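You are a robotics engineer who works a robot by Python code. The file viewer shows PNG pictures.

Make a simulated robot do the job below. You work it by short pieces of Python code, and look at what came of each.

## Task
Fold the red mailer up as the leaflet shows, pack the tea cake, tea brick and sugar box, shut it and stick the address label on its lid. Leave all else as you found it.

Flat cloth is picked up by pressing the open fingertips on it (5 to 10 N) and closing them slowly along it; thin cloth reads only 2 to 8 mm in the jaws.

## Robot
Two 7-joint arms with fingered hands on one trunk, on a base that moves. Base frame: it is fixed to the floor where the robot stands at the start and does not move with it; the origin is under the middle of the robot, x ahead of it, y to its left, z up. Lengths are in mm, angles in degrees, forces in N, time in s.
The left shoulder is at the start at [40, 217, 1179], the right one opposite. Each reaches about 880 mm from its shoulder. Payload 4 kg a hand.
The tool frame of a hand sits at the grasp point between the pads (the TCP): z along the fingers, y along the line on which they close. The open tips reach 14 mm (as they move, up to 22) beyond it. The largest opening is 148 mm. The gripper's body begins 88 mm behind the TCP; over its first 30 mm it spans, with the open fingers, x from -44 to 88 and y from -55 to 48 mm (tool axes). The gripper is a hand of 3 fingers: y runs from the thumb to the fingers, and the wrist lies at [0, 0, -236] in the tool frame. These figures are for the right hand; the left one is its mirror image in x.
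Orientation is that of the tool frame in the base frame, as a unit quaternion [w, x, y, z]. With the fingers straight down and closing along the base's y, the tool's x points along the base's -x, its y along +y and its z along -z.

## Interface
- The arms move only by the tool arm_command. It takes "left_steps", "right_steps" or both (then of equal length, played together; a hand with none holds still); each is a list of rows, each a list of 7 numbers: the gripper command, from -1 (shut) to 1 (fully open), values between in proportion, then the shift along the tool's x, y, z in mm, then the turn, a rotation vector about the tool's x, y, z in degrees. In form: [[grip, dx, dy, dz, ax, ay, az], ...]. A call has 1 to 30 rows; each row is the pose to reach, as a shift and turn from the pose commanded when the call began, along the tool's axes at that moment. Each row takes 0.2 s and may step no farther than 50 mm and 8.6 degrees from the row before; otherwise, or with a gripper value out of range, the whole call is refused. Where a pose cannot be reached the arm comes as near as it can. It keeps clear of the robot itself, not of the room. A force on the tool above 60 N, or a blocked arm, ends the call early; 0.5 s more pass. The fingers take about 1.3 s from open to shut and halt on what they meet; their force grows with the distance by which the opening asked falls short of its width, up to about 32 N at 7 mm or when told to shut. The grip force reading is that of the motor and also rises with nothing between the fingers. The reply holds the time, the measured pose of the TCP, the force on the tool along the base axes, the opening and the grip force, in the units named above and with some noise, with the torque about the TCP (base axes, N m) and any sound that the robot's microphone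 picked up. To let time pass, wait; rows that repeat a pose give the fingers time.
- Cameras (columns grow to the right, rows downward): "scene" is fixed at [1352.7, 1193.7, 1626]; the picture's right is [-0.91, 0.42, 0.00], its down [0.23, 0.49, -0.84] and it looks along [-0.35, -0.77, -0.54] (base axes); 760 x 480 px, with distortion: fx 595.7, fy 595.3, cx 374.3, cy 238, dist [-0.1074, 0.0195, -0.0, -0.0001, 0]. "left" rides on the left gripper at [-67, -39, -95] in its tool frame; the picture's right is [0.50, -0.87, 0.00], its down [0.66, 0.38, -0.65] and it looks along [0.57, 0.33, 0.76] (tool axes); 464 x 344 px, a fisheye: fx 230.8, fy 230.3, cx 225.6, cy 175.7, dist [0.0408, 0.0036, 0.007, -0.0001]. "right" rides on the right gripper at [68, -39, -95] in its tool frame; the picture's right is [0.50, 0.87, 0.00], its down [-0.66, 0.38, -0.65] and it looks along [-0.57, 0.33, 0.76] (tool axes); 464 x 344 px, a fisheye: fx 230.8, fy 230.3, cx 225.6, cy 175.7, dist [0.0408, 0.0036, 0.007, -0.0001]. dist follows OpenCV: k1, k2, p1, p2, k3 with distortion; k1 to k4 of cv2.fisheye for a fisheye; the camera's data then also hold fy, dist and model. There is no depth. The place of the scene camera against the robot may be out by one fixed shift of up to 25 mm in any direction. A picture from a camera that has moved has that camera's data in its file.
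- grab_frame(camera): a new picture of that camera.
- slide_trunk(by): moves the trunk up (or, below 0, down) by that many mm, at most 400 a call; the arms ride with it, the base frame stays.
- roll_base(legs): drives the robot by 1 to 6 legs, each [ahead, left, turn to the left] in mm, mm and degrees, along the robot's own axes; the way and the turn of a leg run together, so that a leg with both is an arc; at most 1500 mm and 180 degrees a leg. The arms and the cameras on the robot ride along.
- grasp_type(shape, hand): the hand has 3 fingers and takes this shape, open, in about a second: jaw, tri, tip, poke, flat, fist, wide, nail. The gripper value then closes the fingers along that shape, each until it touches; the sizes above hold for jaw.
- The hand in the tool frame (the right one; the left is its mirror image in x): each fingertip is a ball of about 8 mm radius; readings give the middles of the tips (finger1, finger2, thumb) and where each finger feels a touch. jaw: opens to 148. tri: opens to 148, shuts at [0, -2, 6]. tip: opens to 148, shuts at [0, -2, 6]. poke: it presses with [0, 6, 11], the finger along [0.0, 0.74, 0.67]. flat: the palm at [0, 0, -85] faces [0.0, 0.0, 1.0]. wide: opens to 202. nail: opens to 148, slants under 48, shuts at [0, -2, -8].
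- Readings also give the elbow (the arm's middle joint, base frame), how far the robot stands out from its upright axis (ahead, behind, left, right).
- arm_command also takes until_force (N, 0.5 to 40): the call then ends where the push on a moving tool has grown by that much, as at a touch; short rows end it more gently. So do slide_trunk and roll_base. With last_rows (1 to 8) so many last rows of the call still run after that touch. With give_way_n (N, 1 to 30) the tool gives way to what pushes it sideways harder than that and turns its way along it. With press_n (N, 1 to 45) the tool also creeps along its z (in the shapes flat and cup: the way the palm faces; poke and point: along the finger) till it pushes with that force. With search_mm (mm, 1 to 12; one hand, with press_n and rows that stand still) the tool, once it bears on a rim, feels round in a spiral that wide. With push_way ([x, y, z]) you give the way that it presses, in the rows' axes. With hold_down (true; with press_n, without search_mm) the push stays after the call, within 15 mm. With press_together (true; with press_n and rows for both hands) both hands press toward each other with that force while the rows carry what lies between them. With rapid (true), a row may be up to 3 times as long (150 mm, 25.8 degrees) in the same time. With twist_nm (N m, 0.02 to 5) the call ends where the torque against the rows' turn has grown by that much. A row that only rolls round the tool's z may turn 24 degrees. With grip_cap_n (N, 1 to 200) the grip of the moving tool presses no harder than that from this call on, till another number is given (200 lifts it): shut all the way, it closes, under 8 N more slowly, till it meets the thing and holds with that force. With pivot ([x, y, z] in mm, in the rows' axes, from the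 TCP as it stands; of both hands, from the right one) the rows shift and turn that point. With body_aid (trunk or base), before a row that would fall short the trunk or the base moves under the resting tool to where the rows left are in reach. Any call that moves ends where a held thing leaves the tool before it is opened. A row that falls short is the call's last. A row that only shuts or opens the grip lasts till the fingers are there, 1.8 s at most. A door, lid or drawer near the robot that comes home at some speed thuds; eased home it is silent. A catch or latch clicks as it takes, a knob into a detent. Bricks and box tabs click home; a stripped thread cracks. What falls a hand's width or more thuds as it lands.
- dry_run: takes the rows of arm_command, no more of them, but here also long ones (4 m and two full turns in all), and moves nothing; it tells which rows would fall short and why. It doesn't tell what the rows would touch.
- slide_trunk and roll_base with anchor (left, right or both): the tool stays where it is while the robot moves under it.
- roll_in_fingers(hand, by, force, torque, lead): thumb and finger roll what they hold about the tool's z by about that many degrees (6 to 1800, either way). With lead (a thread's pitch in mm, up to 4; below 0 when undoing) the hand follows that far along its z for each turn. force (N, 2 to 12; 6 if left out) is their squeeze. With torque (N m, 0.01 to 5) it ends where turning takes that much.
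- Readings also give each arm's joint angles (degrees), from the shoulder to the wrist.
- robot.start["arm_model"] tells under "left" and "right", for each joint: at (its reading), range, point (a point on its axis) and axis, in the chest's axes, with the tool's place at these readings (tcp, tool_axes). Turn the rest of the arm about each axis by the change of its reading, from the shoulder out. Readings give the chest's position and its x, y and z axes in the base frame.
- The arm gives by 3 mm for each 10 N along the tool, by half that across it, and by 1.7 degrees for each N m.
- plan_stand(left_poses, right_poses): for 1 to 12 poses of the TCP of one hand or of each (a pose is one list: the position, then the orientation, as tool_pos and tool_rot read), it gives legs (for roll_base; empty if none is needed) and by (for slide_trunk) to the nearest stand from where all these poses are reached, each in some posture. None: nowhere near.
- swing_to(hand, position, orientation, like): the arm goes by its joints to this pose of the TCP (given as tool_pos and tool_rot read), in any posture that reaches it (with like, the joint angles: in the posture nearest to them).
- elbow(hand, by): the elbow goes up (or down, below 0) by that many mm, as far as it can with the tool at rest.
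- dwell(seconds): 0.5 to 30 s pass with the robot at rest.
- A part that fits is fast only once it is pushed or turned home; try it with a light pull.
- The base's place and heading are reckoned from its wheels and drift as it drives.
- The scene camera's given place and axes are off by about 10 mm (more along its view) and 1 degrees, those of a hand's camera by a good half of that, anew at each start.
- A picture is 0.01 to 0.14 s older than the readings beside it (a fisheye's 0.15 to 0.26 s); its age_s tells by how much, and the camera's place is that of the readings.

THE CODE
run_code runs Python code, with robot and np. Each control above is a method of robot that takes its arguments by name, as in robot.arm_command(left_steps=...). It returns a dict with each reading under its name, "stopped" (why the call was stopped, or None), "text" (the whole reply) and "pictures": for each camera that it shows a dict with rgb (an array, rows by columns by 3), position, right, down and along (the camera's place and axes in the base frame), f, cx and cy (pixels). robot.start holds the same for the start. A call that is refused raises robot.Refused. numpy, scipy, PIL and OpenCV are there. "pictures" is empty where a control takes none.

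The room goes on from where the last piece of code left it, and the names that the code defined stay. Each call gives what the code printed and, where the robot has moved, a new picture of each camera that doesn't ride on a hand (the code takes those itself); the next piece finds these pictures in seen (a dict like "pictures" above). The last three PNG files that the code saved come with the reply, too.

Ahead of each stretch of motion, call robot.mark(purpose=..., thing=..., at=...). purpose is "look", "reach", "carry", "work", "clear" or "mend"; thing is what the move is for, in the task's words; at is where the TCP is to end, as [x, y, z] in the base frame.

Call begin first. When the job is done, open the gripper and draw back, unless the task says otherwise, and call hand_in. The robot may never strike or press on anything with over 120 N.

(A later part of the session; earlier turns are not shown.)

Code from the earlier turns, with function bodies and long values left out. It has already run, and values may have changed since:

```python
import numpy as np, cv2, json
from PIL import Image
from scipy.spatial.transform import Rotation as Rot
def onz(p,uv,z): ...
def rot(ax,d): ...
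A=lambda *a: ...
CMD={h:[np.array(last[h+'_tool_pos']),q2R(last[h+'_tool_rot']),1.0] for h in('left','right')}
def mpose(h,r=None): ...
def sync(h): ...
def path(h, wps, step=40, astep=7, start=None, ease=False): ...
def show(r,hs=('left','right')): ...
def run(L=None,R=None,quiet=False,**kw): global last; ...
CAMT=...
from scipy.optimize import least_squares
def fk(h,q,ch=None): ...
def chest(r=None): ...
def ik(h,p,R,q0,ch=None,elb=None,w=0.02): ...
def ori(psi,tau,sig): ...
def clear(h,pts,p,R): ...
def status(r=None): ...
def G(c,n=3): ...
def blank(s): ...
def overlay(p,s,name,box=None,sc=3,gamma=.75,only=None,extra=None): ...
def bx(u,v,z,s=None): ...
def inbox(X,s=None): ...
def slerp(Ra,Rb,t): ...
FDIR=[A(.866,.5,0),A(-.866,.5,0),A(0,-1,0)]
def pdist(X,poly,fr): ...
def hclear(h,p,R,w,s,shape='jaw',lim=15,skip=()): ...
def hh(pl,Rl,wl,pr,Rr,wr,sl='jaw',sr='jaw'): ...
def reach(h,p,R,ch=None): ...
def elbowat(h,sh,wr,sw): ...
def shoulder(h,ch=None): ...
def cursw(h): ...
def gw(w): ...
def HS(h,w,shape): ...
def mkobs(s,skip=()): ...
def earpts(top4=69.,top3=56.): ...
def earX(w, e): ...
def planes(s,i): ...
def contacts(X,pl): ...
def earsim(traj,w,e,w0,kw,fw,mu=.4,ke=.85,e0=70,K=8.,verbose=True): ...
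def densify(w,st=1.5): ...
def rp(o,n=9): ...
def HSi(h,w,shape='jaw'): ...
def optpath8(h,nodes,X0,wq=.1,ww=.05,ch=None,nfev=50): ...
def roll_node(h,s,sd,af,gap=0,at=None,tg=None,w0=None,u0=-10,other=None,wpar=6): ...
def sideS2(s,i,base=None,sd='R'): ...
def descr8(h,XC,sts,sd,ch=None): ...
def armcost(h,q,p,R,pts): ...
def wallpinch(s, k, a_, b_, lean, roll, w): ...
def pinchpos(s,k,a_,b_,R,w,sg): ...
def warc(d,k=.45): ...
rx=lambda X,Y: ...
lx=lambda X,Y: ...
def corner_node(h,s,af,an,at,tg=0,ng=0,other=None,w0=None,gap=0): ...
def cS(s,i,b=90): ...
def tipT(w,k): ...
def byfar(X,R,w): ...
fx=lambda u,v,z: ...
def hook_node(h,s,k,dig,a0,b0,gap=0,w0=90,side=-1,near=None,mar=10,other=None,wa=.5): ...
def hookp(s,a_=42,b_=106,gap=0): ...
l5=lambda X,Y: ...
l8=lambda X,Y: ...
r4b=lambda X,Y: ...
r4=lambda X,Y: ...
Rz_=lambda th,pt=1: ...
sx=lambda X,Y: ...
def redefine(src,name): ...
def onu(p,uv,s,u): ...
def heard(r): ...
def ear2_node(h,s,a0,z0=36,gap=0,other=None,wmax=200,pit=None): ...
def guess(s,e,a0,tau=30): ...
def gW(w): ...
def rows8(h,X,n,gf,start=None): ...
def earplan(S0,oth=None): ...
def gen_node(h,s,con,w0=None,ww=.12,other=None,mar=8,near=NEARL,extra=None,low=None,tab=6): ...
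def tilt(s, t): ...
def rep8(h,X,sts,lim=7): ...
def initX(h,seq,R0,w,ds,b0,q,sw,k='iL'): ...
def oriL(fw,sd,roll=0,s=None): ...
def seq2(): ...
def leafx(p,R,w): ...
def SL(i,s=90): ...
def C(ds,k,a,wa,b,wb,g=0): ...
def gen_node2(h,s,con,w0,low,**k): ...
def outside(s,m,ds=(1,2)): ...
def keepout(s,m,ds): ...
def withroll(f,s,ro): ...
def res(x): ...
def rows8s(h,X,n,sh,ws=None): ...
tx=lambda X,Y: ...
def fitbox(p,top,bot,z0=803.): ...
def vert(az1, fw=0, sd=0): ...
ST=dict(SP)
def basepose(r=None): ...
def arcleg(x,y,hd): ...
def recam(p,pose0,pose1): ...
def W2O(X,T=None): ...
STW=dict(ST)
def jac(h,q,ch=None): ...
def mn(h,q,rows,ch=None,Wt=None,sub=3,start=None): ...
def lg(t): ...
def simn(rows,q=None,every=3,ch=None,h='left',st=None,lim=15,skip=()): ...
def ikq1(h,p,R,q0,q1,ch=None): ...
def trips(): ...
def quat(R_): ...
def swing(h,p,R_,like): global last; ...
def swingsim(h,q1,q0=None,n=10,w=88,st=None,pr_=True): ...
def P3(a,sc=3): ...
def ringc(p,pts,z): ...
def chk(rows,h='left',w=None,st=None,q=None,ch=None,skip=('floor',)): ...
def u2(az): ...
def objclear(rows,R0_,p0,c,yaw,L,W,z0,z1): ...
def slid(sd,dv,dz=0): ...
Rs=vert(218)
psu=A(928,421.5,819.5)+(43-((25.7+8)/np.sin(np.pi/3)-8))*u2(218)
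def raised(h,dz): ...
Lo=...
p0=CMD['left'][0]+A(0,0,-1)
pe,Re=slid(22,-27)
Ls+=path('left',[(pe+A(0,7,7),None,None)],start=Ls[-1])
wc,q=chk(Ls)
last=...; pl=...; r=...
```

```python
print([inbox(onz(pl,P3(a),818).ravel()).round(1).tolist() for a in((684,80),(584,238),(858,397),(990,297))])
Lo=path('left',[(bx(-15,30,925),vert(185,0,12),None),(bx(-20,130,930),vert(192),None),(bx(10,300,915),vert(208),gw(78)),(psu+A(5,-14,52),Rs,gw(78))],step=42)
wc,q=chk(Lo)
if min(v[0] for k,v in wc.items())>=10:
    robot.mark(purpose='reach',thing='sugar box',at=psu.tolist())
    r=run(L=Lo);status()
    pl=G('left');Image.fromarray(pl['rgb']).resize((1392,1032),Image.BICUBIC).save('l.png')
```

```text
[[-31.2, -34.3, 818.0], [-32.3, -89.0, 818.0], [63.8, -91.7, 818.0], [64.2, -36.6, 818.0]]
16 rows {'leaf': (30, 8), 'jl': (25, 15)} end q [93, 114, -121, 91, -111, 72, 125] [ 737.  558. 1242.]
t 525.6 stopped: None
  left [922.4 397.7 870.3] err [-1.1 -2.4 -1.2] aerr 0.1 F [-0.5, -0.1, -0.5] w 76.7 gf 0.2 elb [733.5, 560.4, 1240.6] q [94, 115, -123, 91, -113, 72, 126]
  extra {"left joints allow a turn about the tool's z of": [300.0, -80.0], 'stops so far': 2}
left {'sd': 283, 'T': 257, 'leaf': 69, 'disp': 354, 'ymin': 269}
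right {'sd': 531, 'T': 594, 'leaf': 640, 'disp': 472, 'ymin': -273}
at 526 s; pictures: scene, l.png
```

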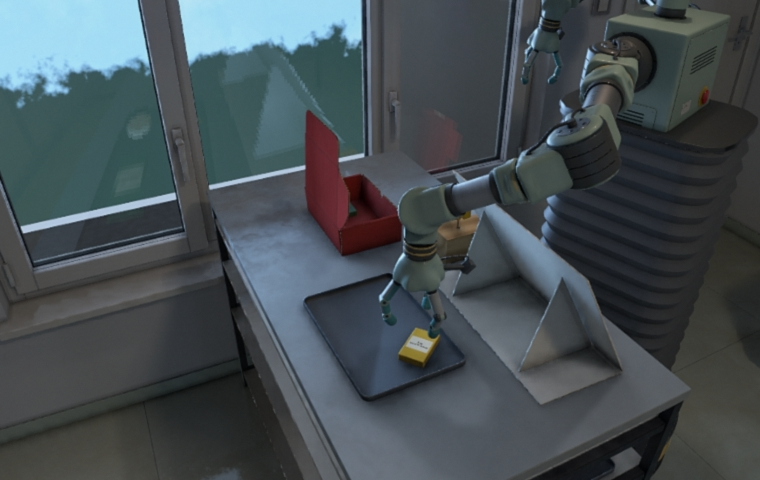

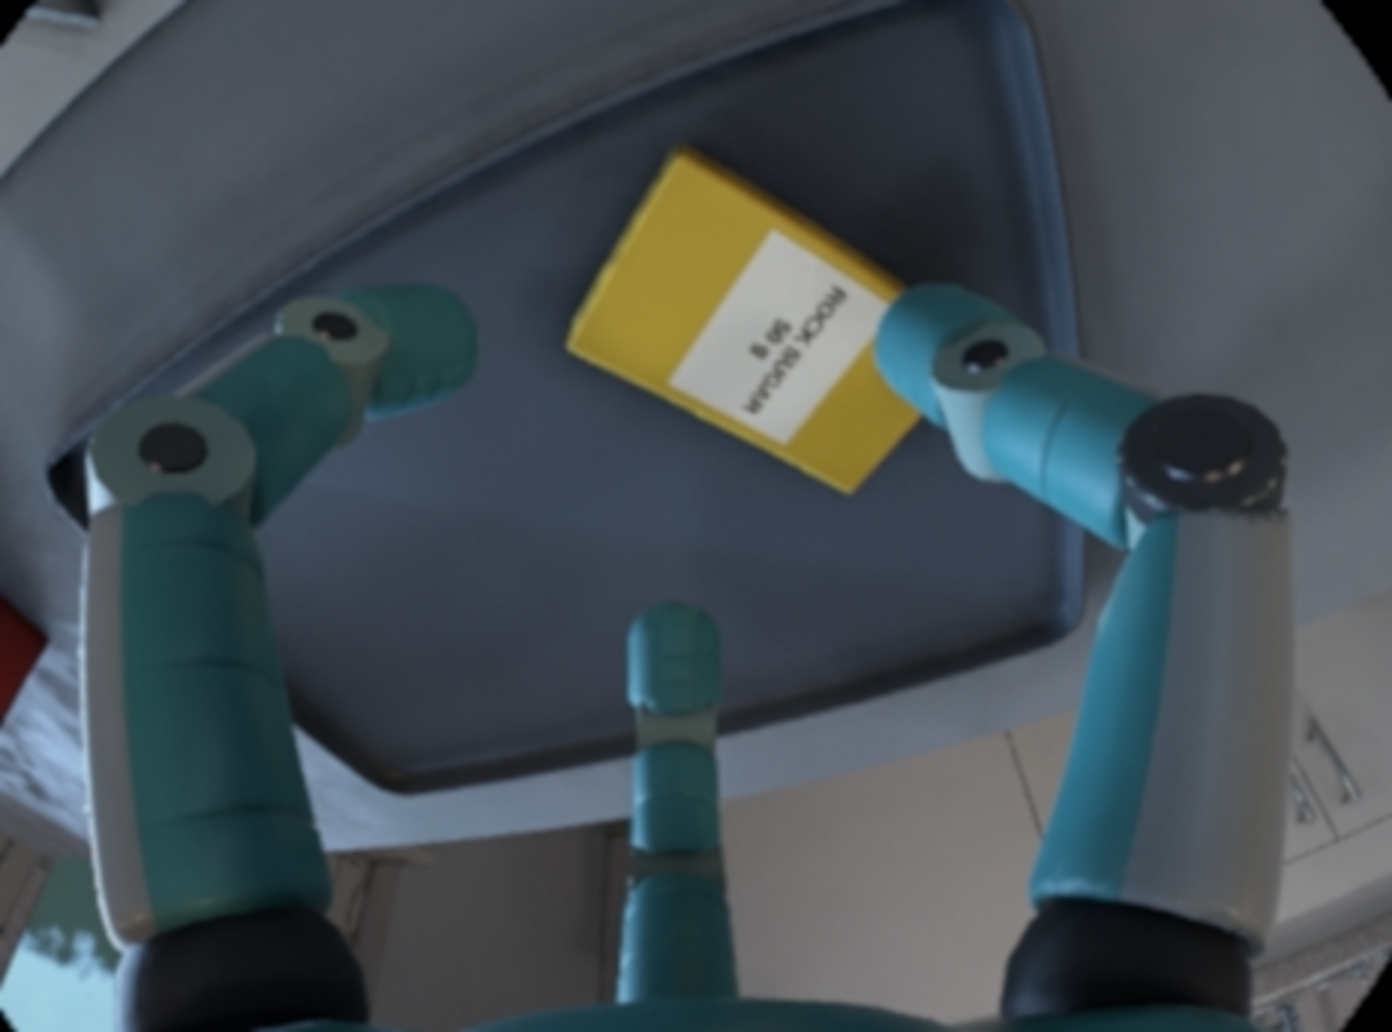

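```python
z=818
B_=np.array([onz(pl,P3(a),z).ravel() for a in((682,157),(568,346),(851,493))]);cs=(B_[0]+B_[2])/2;ys=np.degrees(np.arctan2(*(B_[2]-B_[1])[[1,0]]))
print(B_.round(1),cs,ys,np.linalg.norm(B_[0]-B_[1]),np.linalg.norm(B_[2]-B_[1]))
assert np.linalg.norm(cs[:2]-A(928,421.5))<6 and abs(ys-38)<3
Rs=vert(180+ys);psu=A(cs[0],cs[1],819)+12*u2(180+ys)+A(.5,1,0)
Lz=path('left',[(psu+A(1,-2,24),Rs,None,1),(psu+A(0,0,8),None,None,1),(psu,None,None,1)]);chk(Lz)
r=run(L=Lz)
e=psu-A(.5,1,-1.5)-mpose('left')[0];print(e)
pg=CMD['left'][0]+(e*A(.7,.7,1) if np.abs(e).max()>1.5 else 0)
r=run(L=path('left',[(pg,None,gw(73),1),(None,None,gw(48),1),(None,None,gw(48),1),(None,None,gw(48),1)]),grip_cap_n=12)
pl=G('left');Image.fromarray(pl['rgb']).resize((928,688),Image.BICUBIC).save('l.png');print(r['left_fingertips'])
```

```text
[[880.2 417.4 818. ]
 [910.7 376.9 818. ]
 [978.2 428.4 818. ]] [929.2 422.9 818. ] 37.33317912765097 50.67840970905678 84.88849137038659
3 rows {'leaf': (42, 2), 'jl': (9, 2)} end q [102, 113, -137, 84, -109, 63, 125] [ 741.  552. 1221.]
t 526.8 stopped: None
  left [920.4 415.8 820. ] err [ 0.2 -0.8  1. ] aerr 0.3 F [-0.1, -1.2, 3.3] w 76.7 gf 0.1 elb [739.4, 552.3, 1223.6] q [100, 113, -136, 85, -108, 62, 125]
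  extra {'left_touch': [[-40.8, 24.1, 15.8], [42.4, 22.9, 13.9], None], "left joints allow a turn about the tool's z of": [300.0, -80.0], 'stops so far': 2}
[-0.7 -0.2  0.5]
t 528.6 stopped: None
  left [920.2 416.1 819.4] err [ 0.  -0.5  0.4] aerr 0.3 F [0.6, 0.5, 1.1] w 59.8 gf 12.2 elb [740.3, 551.9, 1224.6] q [100, 113, -136, 85, -108, 62, 126]
  extra {'left_mean force': [-0.24, 0.16, 0.87], 'left_touch': [[-25.8, 14.5, 5.2], [28.8, 13.5, 6.0], [2.6, -33.2, 5.0]], 'right_mean force': [0.13, -0.05, -0.16], "left joints allow a turn about the tool's z of": [300.0, -80.0], 'stops so far': 2}
[[-30.5, 17.2, 5.2], [30.9, 17.9, 5.0], [0.1, -36.9, 5.0]]
at 529 s; pictures: scene, l.png
```

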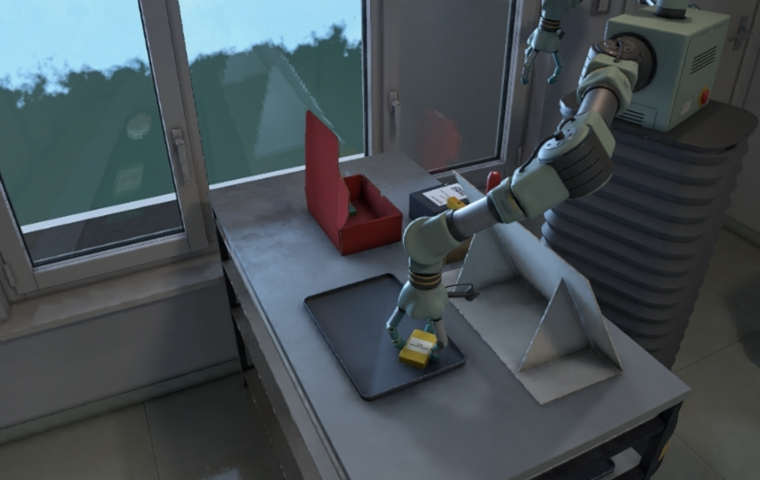

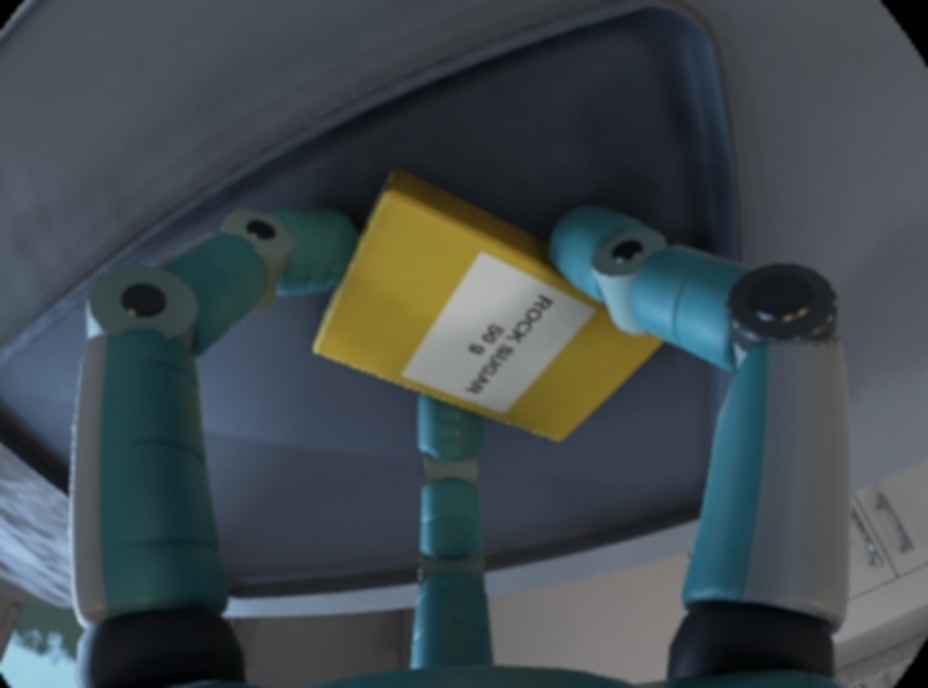

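```python
poseS=mpose('left');Rq=vert(188);pp=bx(12,7,818)
Lb=path('left',[(pg+A(0,-1,14),None,None),(pg+A(0,-20,60),vert(216),None),(bx(0,250,925),vert(204),None),(bx(-18,120,930),vert(194),None),(bx(0,20,915),Rq,None),(pp+A(-2,0,40),None,None)],step=38)
wc,q=chk(Lb,w=60);chk(path('left',[(pp,None,None)],start=Lb[-1]),q=q,w=70)
print(objclear(Lb+path('left',[(pp,None,None,3)],start=Lb[-1]),poseS[1],poseS[0],cs[:2],ys,86,51,803.4,818))
if min(v[0] for k,v in wc.items() if k!='jl')>=10:
    robot.mark(purpose='carry',thing='sugar box',at=pp.tolist())
    r=run(L=Lb);status();print(inbox(mpose('left')[0]))
    pl=G('left');overlay(pl,ST,'l.png',sc=3)
```

```text
19 rows {'leaf': (28, 9), 'jl': (13, 0), 'reach': (36, 18), 't': (10, 18), 'lid': (24, 18)} end q [80, 49, -109, 57, -102, 75, 125] [ 784.  174. 1213.]
2 rows {'lid': (17, 1), 't': (10, 0), 'jl': (38, 0), 'reach': (22, 1), 'b': (24, 1)} end q [74, 46, -108, 50, -99, 71, 122] [ 772.  162. 1185.]
{'rL': (29, 14), 'lid': (22, 17), 'b': (11, 21)}
t 533.3 stopped: None
  left [865.2 -64.8 859.4] err [-1.9 -0.2  1.4] aerr 0.2 F [-0.4, 0.7, -0.3] w 59.2 gf 11.9 elb [789.1, 182.1, 1215.0] q [80, 52, -107, 62, -105, 76, 127]
  extra {'left_touch': [[-25.1, 14.1, 4.9], [28.4, 13.6, 4.7], [2.7, -32.8, 4.4]], "left joints allow a turn about the tool's z of": [300.0, -50.0], 'stops so far': 2}
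left {'sd': 196, 'T': 146, 'leaf': 72, 'disp': 113, 'ymin': -116}
right {'sd': 532, 'T': 596, 'leaf': 638, 'disp': 474, 'ymin': -274}
[  8.1   6.8 859.4]
at 533 s; pictures: scene, l.png
```

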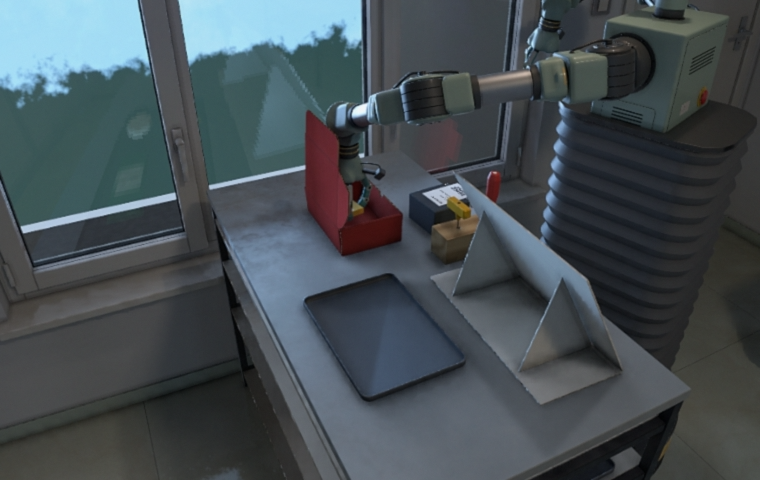

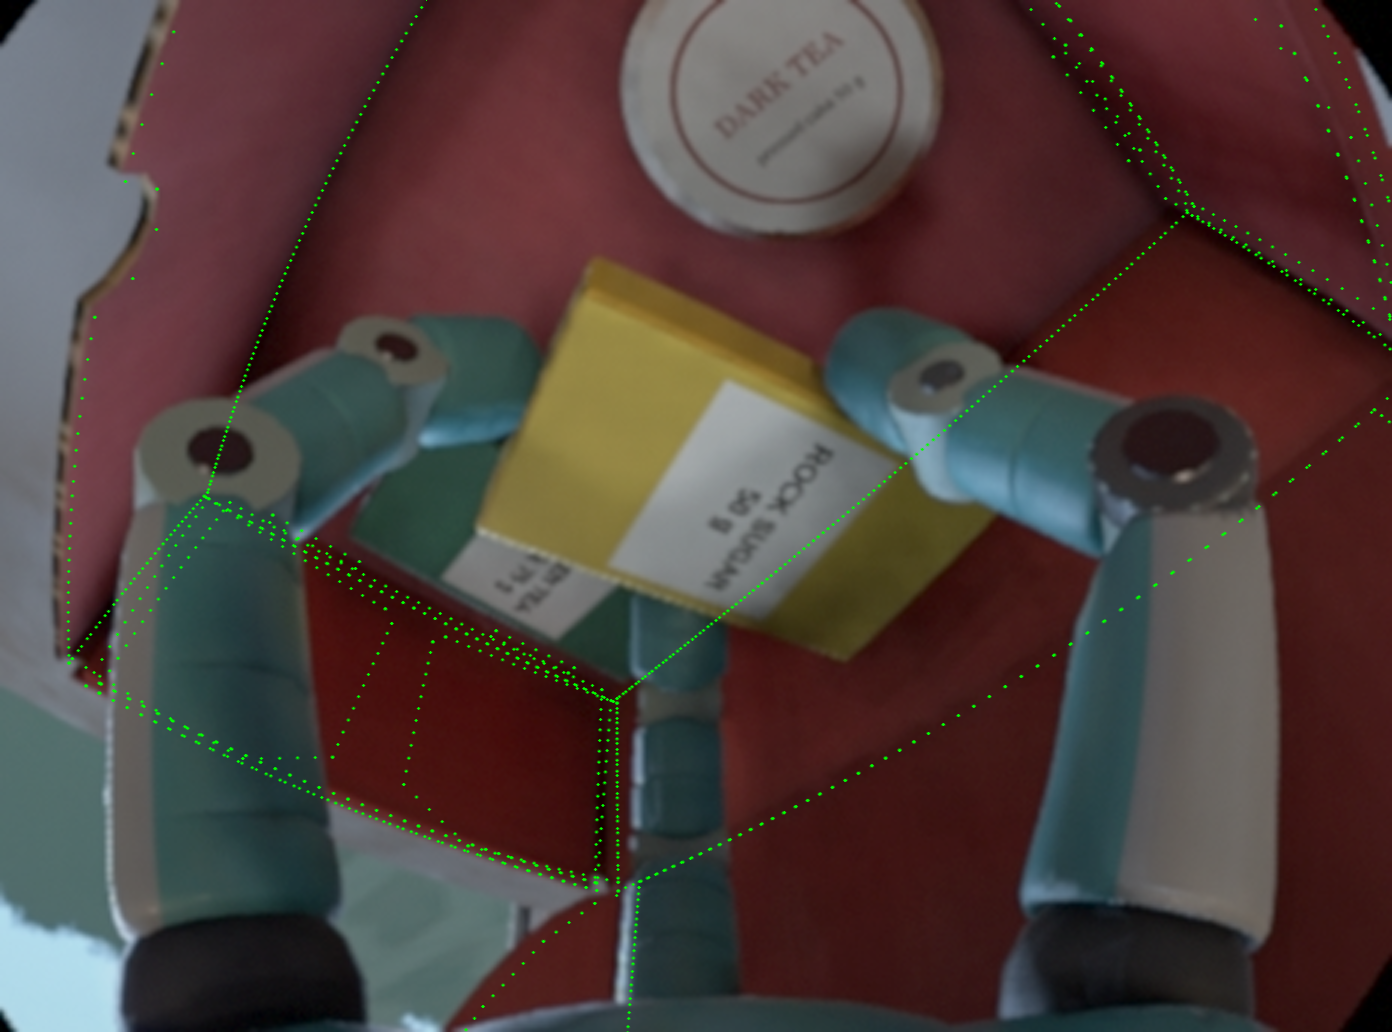

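```python
cc=inbox(np.mean([onz(pl,P3(a),820).ravel() for a in((672,88),(902,88))],0));print('cake',cc,'brick corner',inbox(onz(pl,P3((352,536)),818).ravel()))
pp=bx(12,6.5,818)
Lz=path('left',[(pp+A(-1,0,20),None,None),(pp+A(0,0,7),None,None),(pp,None,None)])
if abs(cc[1]-65)<3.5:
    r=run(L=Lz);print(inbox(mpose('left')[0]))
    if abs(r['left_wrist_force'][2])<6:
        robot.mark(purpose='clear',thing='sugar box',at=bx(-20,20,930).tolist())
        r=run(L=path('left',[(None,None,gw(70),1),(None,None,None,1)]))
        pl=G('left');overlay(pl,ST,'l.png',sc=2)
```

```text
cake [-13.7  67.6 820. ] brick corner [-32.4 -88.  818. ]
t 534.5 stopped: None
  left [870.  -65.6 817.9] err [ 0.9 -0.5 -0.1] aerr 0.3 F [-0.2, -0.4, -1.5] w 59.2 gf 12.0 elb [778.7, 173.3, 1186.0] q [74, 48, -105, 54, -103, 72, 124]
  extra {'left_touch': [[-24.7, 14.1, 5.0], [28.3, 12.9, 5.1], [2.9, -32.6, 5.0]], "left joints allow a turn about the tool's z of": [290.0, -50.0], 'stops so far': 2}
[ 12.9   6.  817.9]
t 535.6 stopped: None
  left [869.9 -65.6 818. ] err [ 0.8 -0.5  0. ] aerr 0.2 F [0.8, 0.2, 0.4] w 67.0 gf 0.0 elb [778.7, 173.3, 1186.0] q [74, 48, -105, 55, -103, 72, 125]
  extra {'left_mean force': [0.17, 0.13, -0.38], 'left_touch': [None, [44.2, 30.0, 0.9], None], 'right_mean force': [0.06, -0.14, -0.19], "left joints allow a turn about the tool's z of": [290.0, -50.0], 'stops so far': 2}
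at 536 s; pictures: scene, l.png
```

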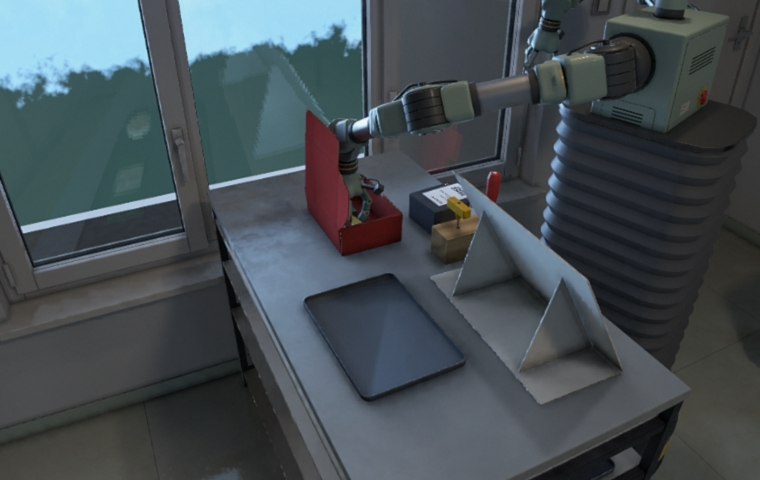

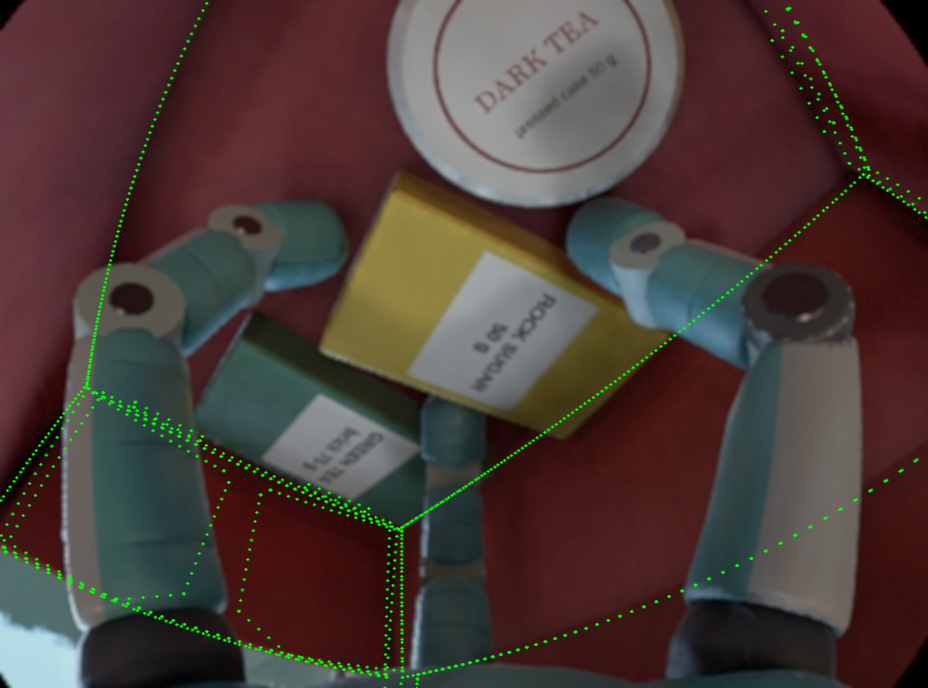

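```python
ps=G('scene');STW.update(lid=7.5)
overlay(ps,STW,'s.png',box=(280,90,420,270),sc=6,only=('lid','t','wL','wR','b','sL','f'))
def tuckpose(s,t,fw,d=42,v=0,az=60,dlid=0,off=0):
    s=dict(s,t=t,lid=s['lid']+dlid);o,a,b,n=blank(s)[1]['t'];R_=rot('z',s['yaw'])@vert(az,fw)
    X=o+a*d+b*v-n*(1.1-off)
    return X-R_@(A(0,0,6.2)+3*FDIR[0]),R_
ST.update(lid=7.5,t=0)
for az in(60,240):
    pp_,Rp_=tuckpose(ST,0,22,az=az,v=15)
    pre=pp_-Rp_[:,2]*55
    p0=CMD['left'][0]
    Lu=path('left',[(p0+A(0,0,22),None,None),(p0+A(-14,0,75),vert(188,3),None),(bx(-25,12,1020),slerp(vert(188,3),Rp_,.45),gw(60)),(pre+A(-45,0,15),slerp(vert(188,3),Rp_,.85),gw(50)),(pre,Rp_,gw(50))],step=42,astep=8.2)
    wc,q=chk(Lu)
    Lt=path('left',[(pp_,Rp_,gw(50))],start=Lu[-1]);wc,q=chk(Lt,q=q)
    Lf=path('left',[(*tuckpose(ST,t,fw,az=az,v=15),-1) for t,fw in((15,37),(30,52),(45,62),(60,70),(75,77),(90,83))],start=Lt[-1],astep=8)
    wc,q=chk(Lf,q=q,skip=('floor','t'))
    print(hclear('left',*Lf[-1][:2],8,dict(ST,t=90)))
```

```text
21 rows {'lid': (23, 0), 't': (8, 0), 'jl': (12, 19), 'reach': (32, 0)} end q [125, 52, -135, 80, -117, 95, 3] [ 784.  217. 1388.]
2 rows {'t': (3, 0), 'jl': (12, 0)} end q [118, 53, -134, 77, -117, 88, 5] [ 791.  211. 1359.]
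10 rows {'jl': (-14, 9)} end q [103, 24, -162, 97, -171, 120, 60] [ 698.   54. 1313.]
{'t': (0, 'tip0')}
12 rows {'lid': (23, 0), 't': (8, 0), 'jl': (-5, 11), 'reach': (32, 0)} end q [114, 57, -113, 81, -134, 109, 177] [ 798.  222. 1345.]
2 rows {'t': (10, 1), 'jl': (-7, 1)} end q [106, 58, -112, 78, -133, 102, 180] [ 803.  220. 1317.]
10 rows {'jl': (-50, 9)} end q [97, 33, -148, 97, -191, 135, 222] [ 734.   86. 1280.]
{'t': (0, 'tip1')}
at 536 s; pictures: s.png
```

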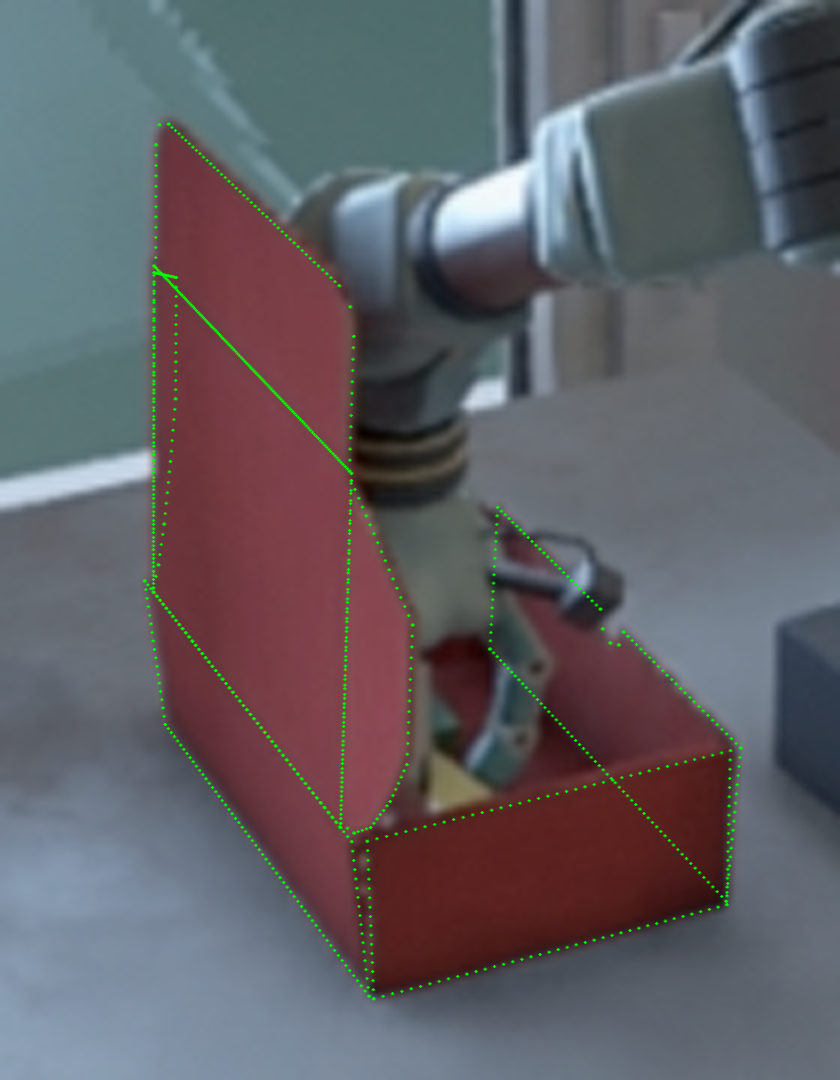

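```python
def alid(s,al): return dict(s,lid=180-s['b']-al)
CHF=(A(243,-12,1262),np.eye(3))
def wingpath(h,s0,nodes,ch,x0=None,verbose=True):
    sg=1 if h=='left' else -1;wk='wL' if sg>0 else 'wR';dB=1 if sg>0 else 1;sh=shoulder(h,ch)
    _,tag=HS(h,0,'jaw');iA=np.where(tag=='tip0')[0][0];iB=np.where(tag=='tip1')[0][0] if sg>0 else np.where(tag=='tip1')[0][0]
    return None
for h,R_ in(('left',vert(182)),('right',ori(0,0,28)),('right',ori(0,0,60)),('right',ori(0,0,89))):
    print(h,[int(round(np.degrees(np.arctan2(*(R_@FDIR[k])[[1,0]]))))%360 for k in range(3)],'cam',int(round(np.degrees(np.arctan2(*(R_@CAMT[h][0])[[1,0]]))))%360)
```

```text
    w=float(np.clip(w,0,203.9));w0=int(w//4*4);a,tag=HS(h,w0,shape);b,_=HS(h,w0+4,shape);return a+(b-a)*(w-w0)/4,tag

left [302, 182, 62] cam 122
right [178, 58, 298] cam 238
right [210, 90, 330] cam 270
right [239, 119, 359] cam 299
at 536 s; pictures: none, as the robot has not moved
```

```python
def mirror(p,R_,s):
    Rz=rot('z',s['yaw']);M=Rz@np.diag([1,-1,1.])@Rz.T;o=A(s['x'],s['y'],0);return o+M@(p-o),M@R_@np.diag([-1,1,1.])
S1=dict(STW,t=44,wR=28,wL=0)
# node: wing angle, lid elevation, B(d,s), A gap range, nominal fw, sd, az
NODES=[(0,86,54,86,(5,14),14,14,125),(15,83,54,86,(8,18),14,14,133),(30,80,53,86,(12,24),15,14,143),(45,79,52,86,(14,26),16,14,153),(60,79,50,86,(12,24),17,14,162),(78,78,47,86,(6,14),18,14,172),
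       (94,74,45,87,(0,0),21,14,181),(96,64,44,88,(0,0),28,14,182),(96,53,43,90,(0,0),36,14,182),(96,42,42,92,(0,0),44,14,182)]
def optwing(s0,NODES,ch,x0=None,rmax=608):
    sh=shoulder('left',ch);_,tag=HS('left',0,'jaw');iA=np.where(tag=='tip0')[0][0];iB=np.where(tag=='tip1')[0][0]
    dA=np.isin(tag,['tip0','f0.2']);dB=np.isin(tag,['tip1','f1.2']);mA=tag=='f0.1';mB=tag=='f1.1'
    St=[alid(dict(s0,wL=n[0]),n[1]) for n in NODES];Ob=[mkobs(s) for s in St];Rn=[rot('z',s0['yaw'])@vert(n[7],n[5],n[6]) for n in NODES]
    def un(x,i): return x[7*i:7*i+3],Rot.from_rotvec(np.radians(x[7*i+3:7*i+6])).as_matrix()@Rn[i],x[7*i+6]
    def node(x,i):
        p,R_,w=un(x,i);n=NODES[i];ob=Ob[i];S_,_=HSi('left',w);X=S_[:,:3]@R_.T+p;rad=S_[:,3];out=[]
        DD={k:pdist(X,*ob[k])-rad for k in('lid','wL','t','sL','rL','b')}
        o,a,b,nn=ob['wL'][1];c=X[iB]-o;out+=[.6*(c@a-n[2]),.25*(c@b-n[3]),1.5*DD['wL'][dB].min(),.3*(-c@nn-10.2)]
        o,a,b,nn=ob['lid'][1];c=X[iA]-o;gp=DD['lid'][dA].min();lo,hi=n[4]
        out+=[1.5*(np.clip(gp,lo,hi)-gp),(.3 if hi==0 else 0)*(-c@nn-10.2),1.5*min(0,-c@nn-10.2),.5*max(0,c@b-(92 if hi<15 else 100)),.05*(c@a-105),.5*max(0,c@a-130),.5*max(0,75-c@a)]
        for k in DD:
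            m=np.full(len(X),12.)
            if k=='wL': m[dB]=0;m[mB]=3;m[dA]=4
            if k=='lid': m[dA]=0;m[mA]=4;m[dB]=8
            out+=list(.8*np.maximum(0,m-DD[k]))
        out+=[.6*max(0,np.linalg.norm(p-236*R_[:,2]-sh)-rmax),.08*(w-64)]+list(.12*x[7*i+3:7*i+6])
        return np.array(out)
    N=len(NODES)
    if x0 is None:
        x0=np.zeros(7*N)
        for i,n in enumerate(NODES):
            o,a,b,nn=Ob[i]['wL'][1];x0[7*i:7*i+3]=o+a*n[2]+b*n[3]-nn*10.2-Rn[i]@tipT(64,1);x0[7*i+6]=64
    def f(x):
        Y=x.reshape(N,7);return np.concatenate([node(x,i) for i in range(N)]+[(.5*np.diff(Y[:,3:6],axis=0)).ravel(),1.5*np.diff(Y[:,6])])
    m=len(node(x0,0));from scipy.sparse import lil_matrix
    Sp=lil_matrix((len(f(x0)),7*N),dtype=int)
    for i in range(N): Sp[m*i:m*(i+1),7*i:7*i+7]=1
    for i in range(N-1): Sp[m*N+3*i:m*N+3*i+3,7*i:7*i+14]=1;Sp[m*N+3*(N-1)+i,7*i:7*i+14]=1
    o=least_squares(f,x0,jac_sparsity=Sp,max_nfev=60,diff_step=1e-4,x_scale=1.)
    P=[un(o.x,i) for i in range(N)]
    for i,(p,R_,w) in enumerate(P):
        ob=Ob[i];ol,al,bl,nl=ob['lid'][1];ow,aw,bw,nw=ob['wL'][1];a_=p+R_@tipT(w,0)-ol;b_=p+R_@tipT(w,1)-ow;z=R_[:,2]
        print(NODES[i][:2],inbox(p,s0).round(),'w%.0f fw%.0f sd%.0f'%(w,np.degrees(np.arcsin(z[0])),np.degrees(np.arcsin(-z[1]))),'A s%.0f v%.0f g%.0f'%(a_@al,a_@bl,-a_@nl-10.2),'B d%.0f s%.0f g%.0f'%(b_@aw,b_@bw,-b_@nw-10.2),reach('left',p,R_,ch),hclear('left',p,R_,w,St[i],lim=12))
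    return P,St,o.x
import time;t0=time.time();PWG,SWG,xw=optwing(S1,NODES,CHF);print(time.time()-t0)
```

```text
(0, 86) [ 124.  141. 1003.] w76 fw25 sd23 A s132 v97 g24 B d57 s93 g11 610 {'lid': (10, 'f0.1'), 'wL': (-1, 'f1.1'), 't': (10, 'f0.1')}
(15, 83) [107. 146. 995.] w75 fw21 sd23 A s126 v102 g20 B d55 s90 g7 608 {'lid': (11, 'f0.1'), 'wL': (0, 'f1.1'), 't': (11, 'f0.1')}
(30, 80) [ 91. 146. 985.] w75 fw17 sd22 A s118 v102 g16 B d53 s87 g3 608 {'lid': (11, 'f0.1'), 'wL': (0, 'f1.1'), 't': (11, 'f0.1')}
(45, 79) [ 80. 143. 979.] w74 fw14 sd22 A s113 v100 g14 B d51 s88 g1 608 {'wL': (1, 'tip1')}
(60, 79) [ 74. 136. 974.] w73 fw13 sd20 A s107 v95 g11 B d47 s87 g0 608 {'lid': (11, 'tip0'), 'wL': (0, 'tip1')}
(78, 78) [ 66. 125. 970.] w71 fw11 sd19 A s103 v85 g7 B d46 s88 g-0 608 {'lid': (7, 'tip0'), 'wL': (0, 'tip1'), 't': (12, 'f0.0')}
(94, 74) [ 54. 113. 967.] w70 fw10 sd17 A s99 v73 g1 B d49 s92 g0 605 {'lid': (1, 'tip0'), 'wL': (0, 'tip1'), 't': (11, 'f0.0')}
(96, 64) [ 41. 109. 957.] w69 fw16 sd16 A s94 v69 g0 B d47 s91 g0 571 {'lid': (0, 'tip0'), 'wL': (0, 'tip1'), 't': (12, 'palm')}
(96, 53) [ 29. 108. 946.] w68 fw24 sd15 A s91 v68 g0 B d45 s90 g-0 534 {'lid': (0, 'tip0'), 'wL': (0, 'tip1')}
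(96, 42) [ 17. 109. 934.] w68 fw31 sd16 A s90 v69 g0 B d45 s92 g0 503 {'lid': (0, 'tip0'), 'wL': (0, 'tip1')}
7.751063108444214
at 536 s; pictures: none, as the robot has not moved
```

```python
def basesim(legs,h,q,pose,other=None,n=6):
    b,hd=basepose();z=chest()[0][2];out=[]
    for lg_ in legs:
        for k in range(n):
            th=lg_[2]/n;b=b+rot('z',hd+th/2)@A(lg_[0],lg_[1],0)/n;hd+=th;ch=(A(b[0],b[1],z)+rot('z',hd)@A(7,0,0),rot('z',hd))
            q,pts=mn(h,q,[pose],ch,sub=2)[-1];c=clear(h,pts,*pose[:2]);s_=''
            if other is not None:
                p2,R2,pts2=fk('right',other,ch);c2=clear('right',pts2,p2,R2);s_=(p2.round(),pts2[3].round(),c2['ymin'],hh(pose[0],pose[1],50,p2,R2,70)[0],hclear('right',p2,R2,70,ST,lim=40))
            if k%2: print(b.round()[:2],round(hd),q.round().astype(int).tolist(),pts[3].round(),c['leaf'],reach(h,*pose[:2],ch),s_)
    return q
pp_,Rp_=tuckpose(ST,0,22,v=15);pre=pp_-Rp_[:,2]*62
p0=CMD['left'][0]
Lu=path('left',[(p0+A(0,0,24),None,None),(p0+A(-16,0,78),vert(188,3),None),(bx(-25,12,1020),slerp(vert(188,3),Rp_,.45),gw(60)),(pre+A(-45,0,15),slerp(vert(188,3),Rp_,.85),gw(50)),(pre,Rp_,gw(50))],step=42,astep=8.2)
wc,qL=chk(Lu)
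b,hd=basepose();Rz_=rot('z',hd)
Rr_=Rz_@mirror(A(0,0,0),vert(133,16,12),dict(x=0,y=0,yaw=0))[1];pr_=A(b[0],b[1],0)+Rz_@A(590,-250,1075)
Ru=path('right',[(pr_,Rr_,gw(74),len(Lu))]);o=mn('right',np.array(last['right_joint angles']),Ru);qR=o[-1][0];print(qR.round(),pr_,min(clear('right',pts,p,R_)['ymin'] for (q,pts),(p,R_,g) in zip(o,Ru)))
lg1=arcleg(234,-15,0);print(lg1)
basesim([lg1],'left',qL,Lu[-1],qR,n=12)
```

```text
21 rows {'lid': (23, 0), 't': (7, 0), 'jl': (11, 20), 'reach': (32, 0)} end q [126, 52, -135, 80, -117, 95, 3] [ 782.  218. 1392.]
[ 103.   47. -105.   93. -106.   76.   38.] [ 198.3 -348.  1075. ] -400
[185.45836541318394, -269.20433046637913, 70.57394882113363]
[211. 245.] -59 [119, 41, -130, 72, -112, 91, -3] [ 743.  210. 1391.] 234 558 (array([ 303., -390., 1077.]), array([ -31., -258., 1321.]), -459, 547, {})
[193. 193.] -47 [114, 30, -125, 64, -109, 89, -10] [ 708.  198. 1386.] 238 578 (array([ 413., -410., 1077.]), array([  59., -348., 1321.]), -495, 478, {})
[187. 139.] -35 [111, 20, -122, 58, -106, 87, -16] [ 677.  183. 1379.] 238 593 (array([ 525., -406., 1077.]), array([ 166., -418., 1321.]), -505, 404, {})
[192.  85.] -24 [109, 11, -119, 53, -104, 86, -22] [ 653.  167. 1373.] 241 603 (array([ 634., -380., 1077.]), array([ 285., -465., 1321.]), -535, 319, {})
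[208.  33.] -12 [108, 3, -116, 50, -103, 85, -27] [ 634.  153. 1369.] 246 608 (array([ 735., -332., 1077.]), array([ 411., -487., 1321.]), -556, 233, {})
[234. -15.] 0 [108, -5, -113, 51, -102, 83, -30] [ 622.  141. 1369.] 253 607 (array([ 825., -265., 1077.]), array([ 538., -482., 1321.]), -552, 146, {})
at 536 s; pictures: none, as the robot has not moved
```

```python
pr_=A(b[0],b[1],0)+Rz_@A(610,-255,1095)
Ru=path('right',[(pr_,Rr_,gw(74),len(Lu))])
robot.mark(purpose='reach',thing='tuck flap',at=pp_.tolist())
r=run(L=Lu,R=Ru,grip_cap_n=200);status()
pl=G('left');overlay(pl,ST,'l.png',sc=2);plA=pl
lg1=arcleg(234,14,0);print(lg1)
basesim([lg1],'left',np.array(last['left_joint angles']),tuple(CMD['left']),np.array(last['right_joint angles']),n=12)
```

```text
t 540.5 stopped: None
  left [ 907.5  -56.6 1136. ] err [-0.   0.1 -0. ] aerr 0.2 F [-0.3, 0.6, -0.4] w 50.2 gf 0.0 elb [791.8, 226.9, 1377.6] q [123, 55, -128, 82, -124, 101, 2]
  right [ 199.2 -368.  1096.1] err [-1.1  0.5  1.1] aerr 0.3 F [-0.9, -0.2, -0.4] w 74.9 gf 0.1 elb [-93.5, -151.0, 1328.7] q [105, 46, -104, 88, -104, 79, 34]
  extra {"left joints allow a turn about the tool's z of": [170.0, -190.0], "right joints allow a turn about the tool's z of": [140.0, -200.0], 'stops so far': 2}
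left {'sd': 272, 'T': 329, 'leaf': 213, 'disp': 338, 'ymin': -108}
right {'sd': 540, 'T': 648, 'leaf': 640, 'disp': 537, 'ymin': -419}
[166.84424879938476, -243.45566297936483, 70.57394882113363]
[213. 248.] -59 [115, 42, -123, 72, -118, 96, -4] [ 751.  213. 1380.] 225 558 (array([ 307., -403., 1103.]), array([ -23., -254., 1332.]), -471, 541, {})
[198. 202.] -47 [111, 31, -119, 63, -115, 93, -10] [ 715.  202. 1375.] 227 580 (array([ 422., -417., 1103.]), array([  69., -338., 1332.]), -501, 466, {})
[192. 153.] -35 [108, 19, -116, 56, -112, 91, -17] [ 683.  187. 1368.] 226 597 (array([ 538., -407., 1103.]), array([ 176., -402., 1332.]), -505, 389, {})
[196. 104.] -24 [106, 9, -113, 49, -110, 90, -23] [ 656.  170. 1362.] 229 610 (array([ 649., -374., 1103.]), array([ 294., -442., 1332.]), -512, 298, {})
[211.  57.] -12 [105, -1, -111, 45, -109, 89, -29] [ 635.  154. 1357.] 234 617 (array([ 751., -319., 1103.]), array([ 417., -458., 1332.]), -527, 205, {})
[234.  14.] 0 [105, -10, -108, 44, -108, 87, -32] [ 621.  140. 1355.] 241 619 (array([ 840., -244., 1103.]), array([ 541., -448., 1332.]), -518, 115, {})
at 540 s; pictures: scene, l.png
```

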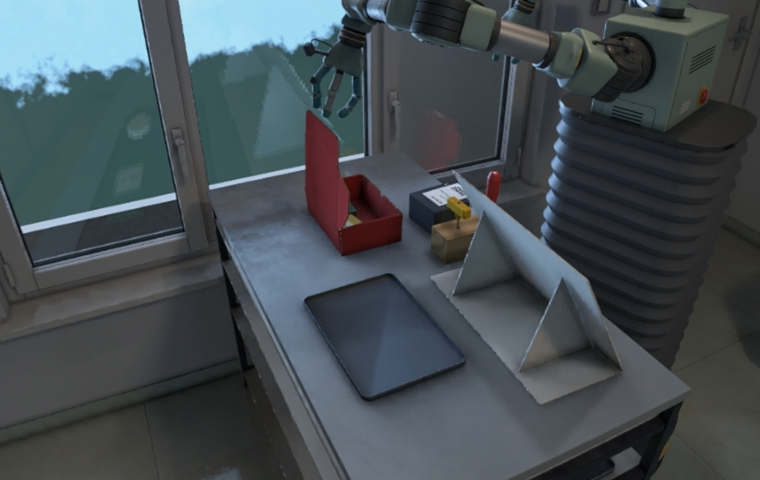

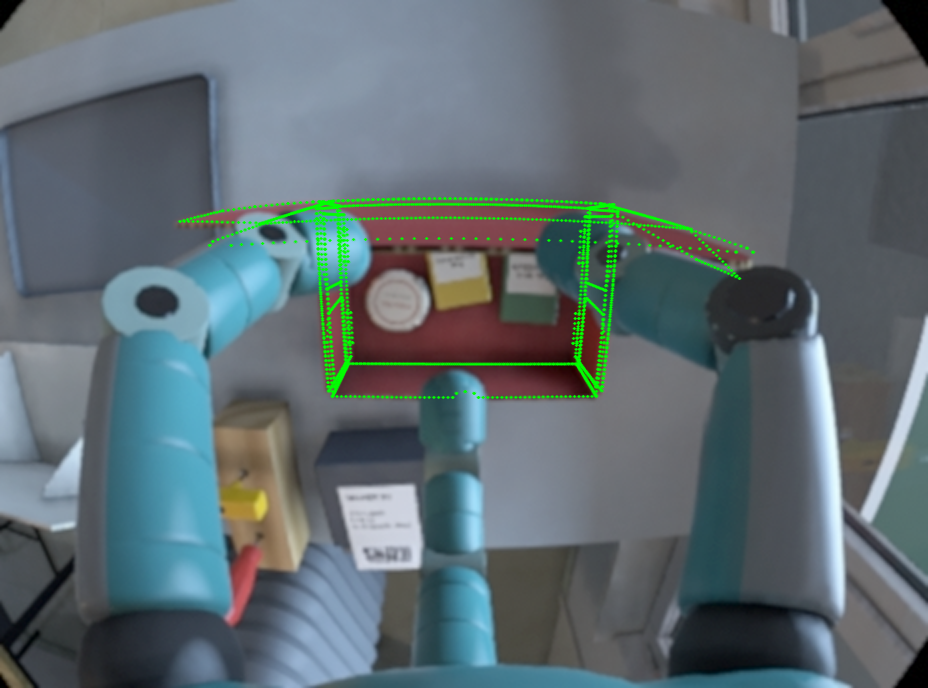

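```python
poseA=mpose('left')
lg1=arcleg(235,10,0)
r=robot.roll_base(legs=[lg1],anchor='left');last=r;heard(r)
sync('left');sync('right');show(r);print(basepose());status()
pl=G('left');pr=G('right');ps=G('scene');overlay(pl,ST,'l.png',sc=3);overlay(pr,ST,'r.png',sc=3)
```

```text
t 551.0 stopped: None
  left [ 917.7  -38.8 1136. ] err [0. 0. 0.] aerr 0.0 F [0.0, -0.1, 0.4] w 50.2 gf 0.0 elb [625.2, 161.3, 1359.5] q [107, -8, -108, 48, -108, 87, -30]
  right [ 856.4 -232.5 1094.9] err [0. 0. 0.] aerr 0.0 F [-0.4, -0.4, -0.4] w 74.9 gf 0.1 elb [560.6, -441.1, 1329.6] q [105, 46, -104, 89, -105, 79, 34]
  extra {'stops so far': 2}
(array([ 241.3,    5.8, 1267. ]), np.float64(1.5930494198834155))
left {'sd': 280, 'T': 327, 'leaf': 242, 'disp': 342, 'ymin': -93}
right {'sd': 449, 'T': 410, 'leaf': 429, 'disp': 345, 'ymin': -518}
at 551 s; pictures: scene, l.png, r.png
```

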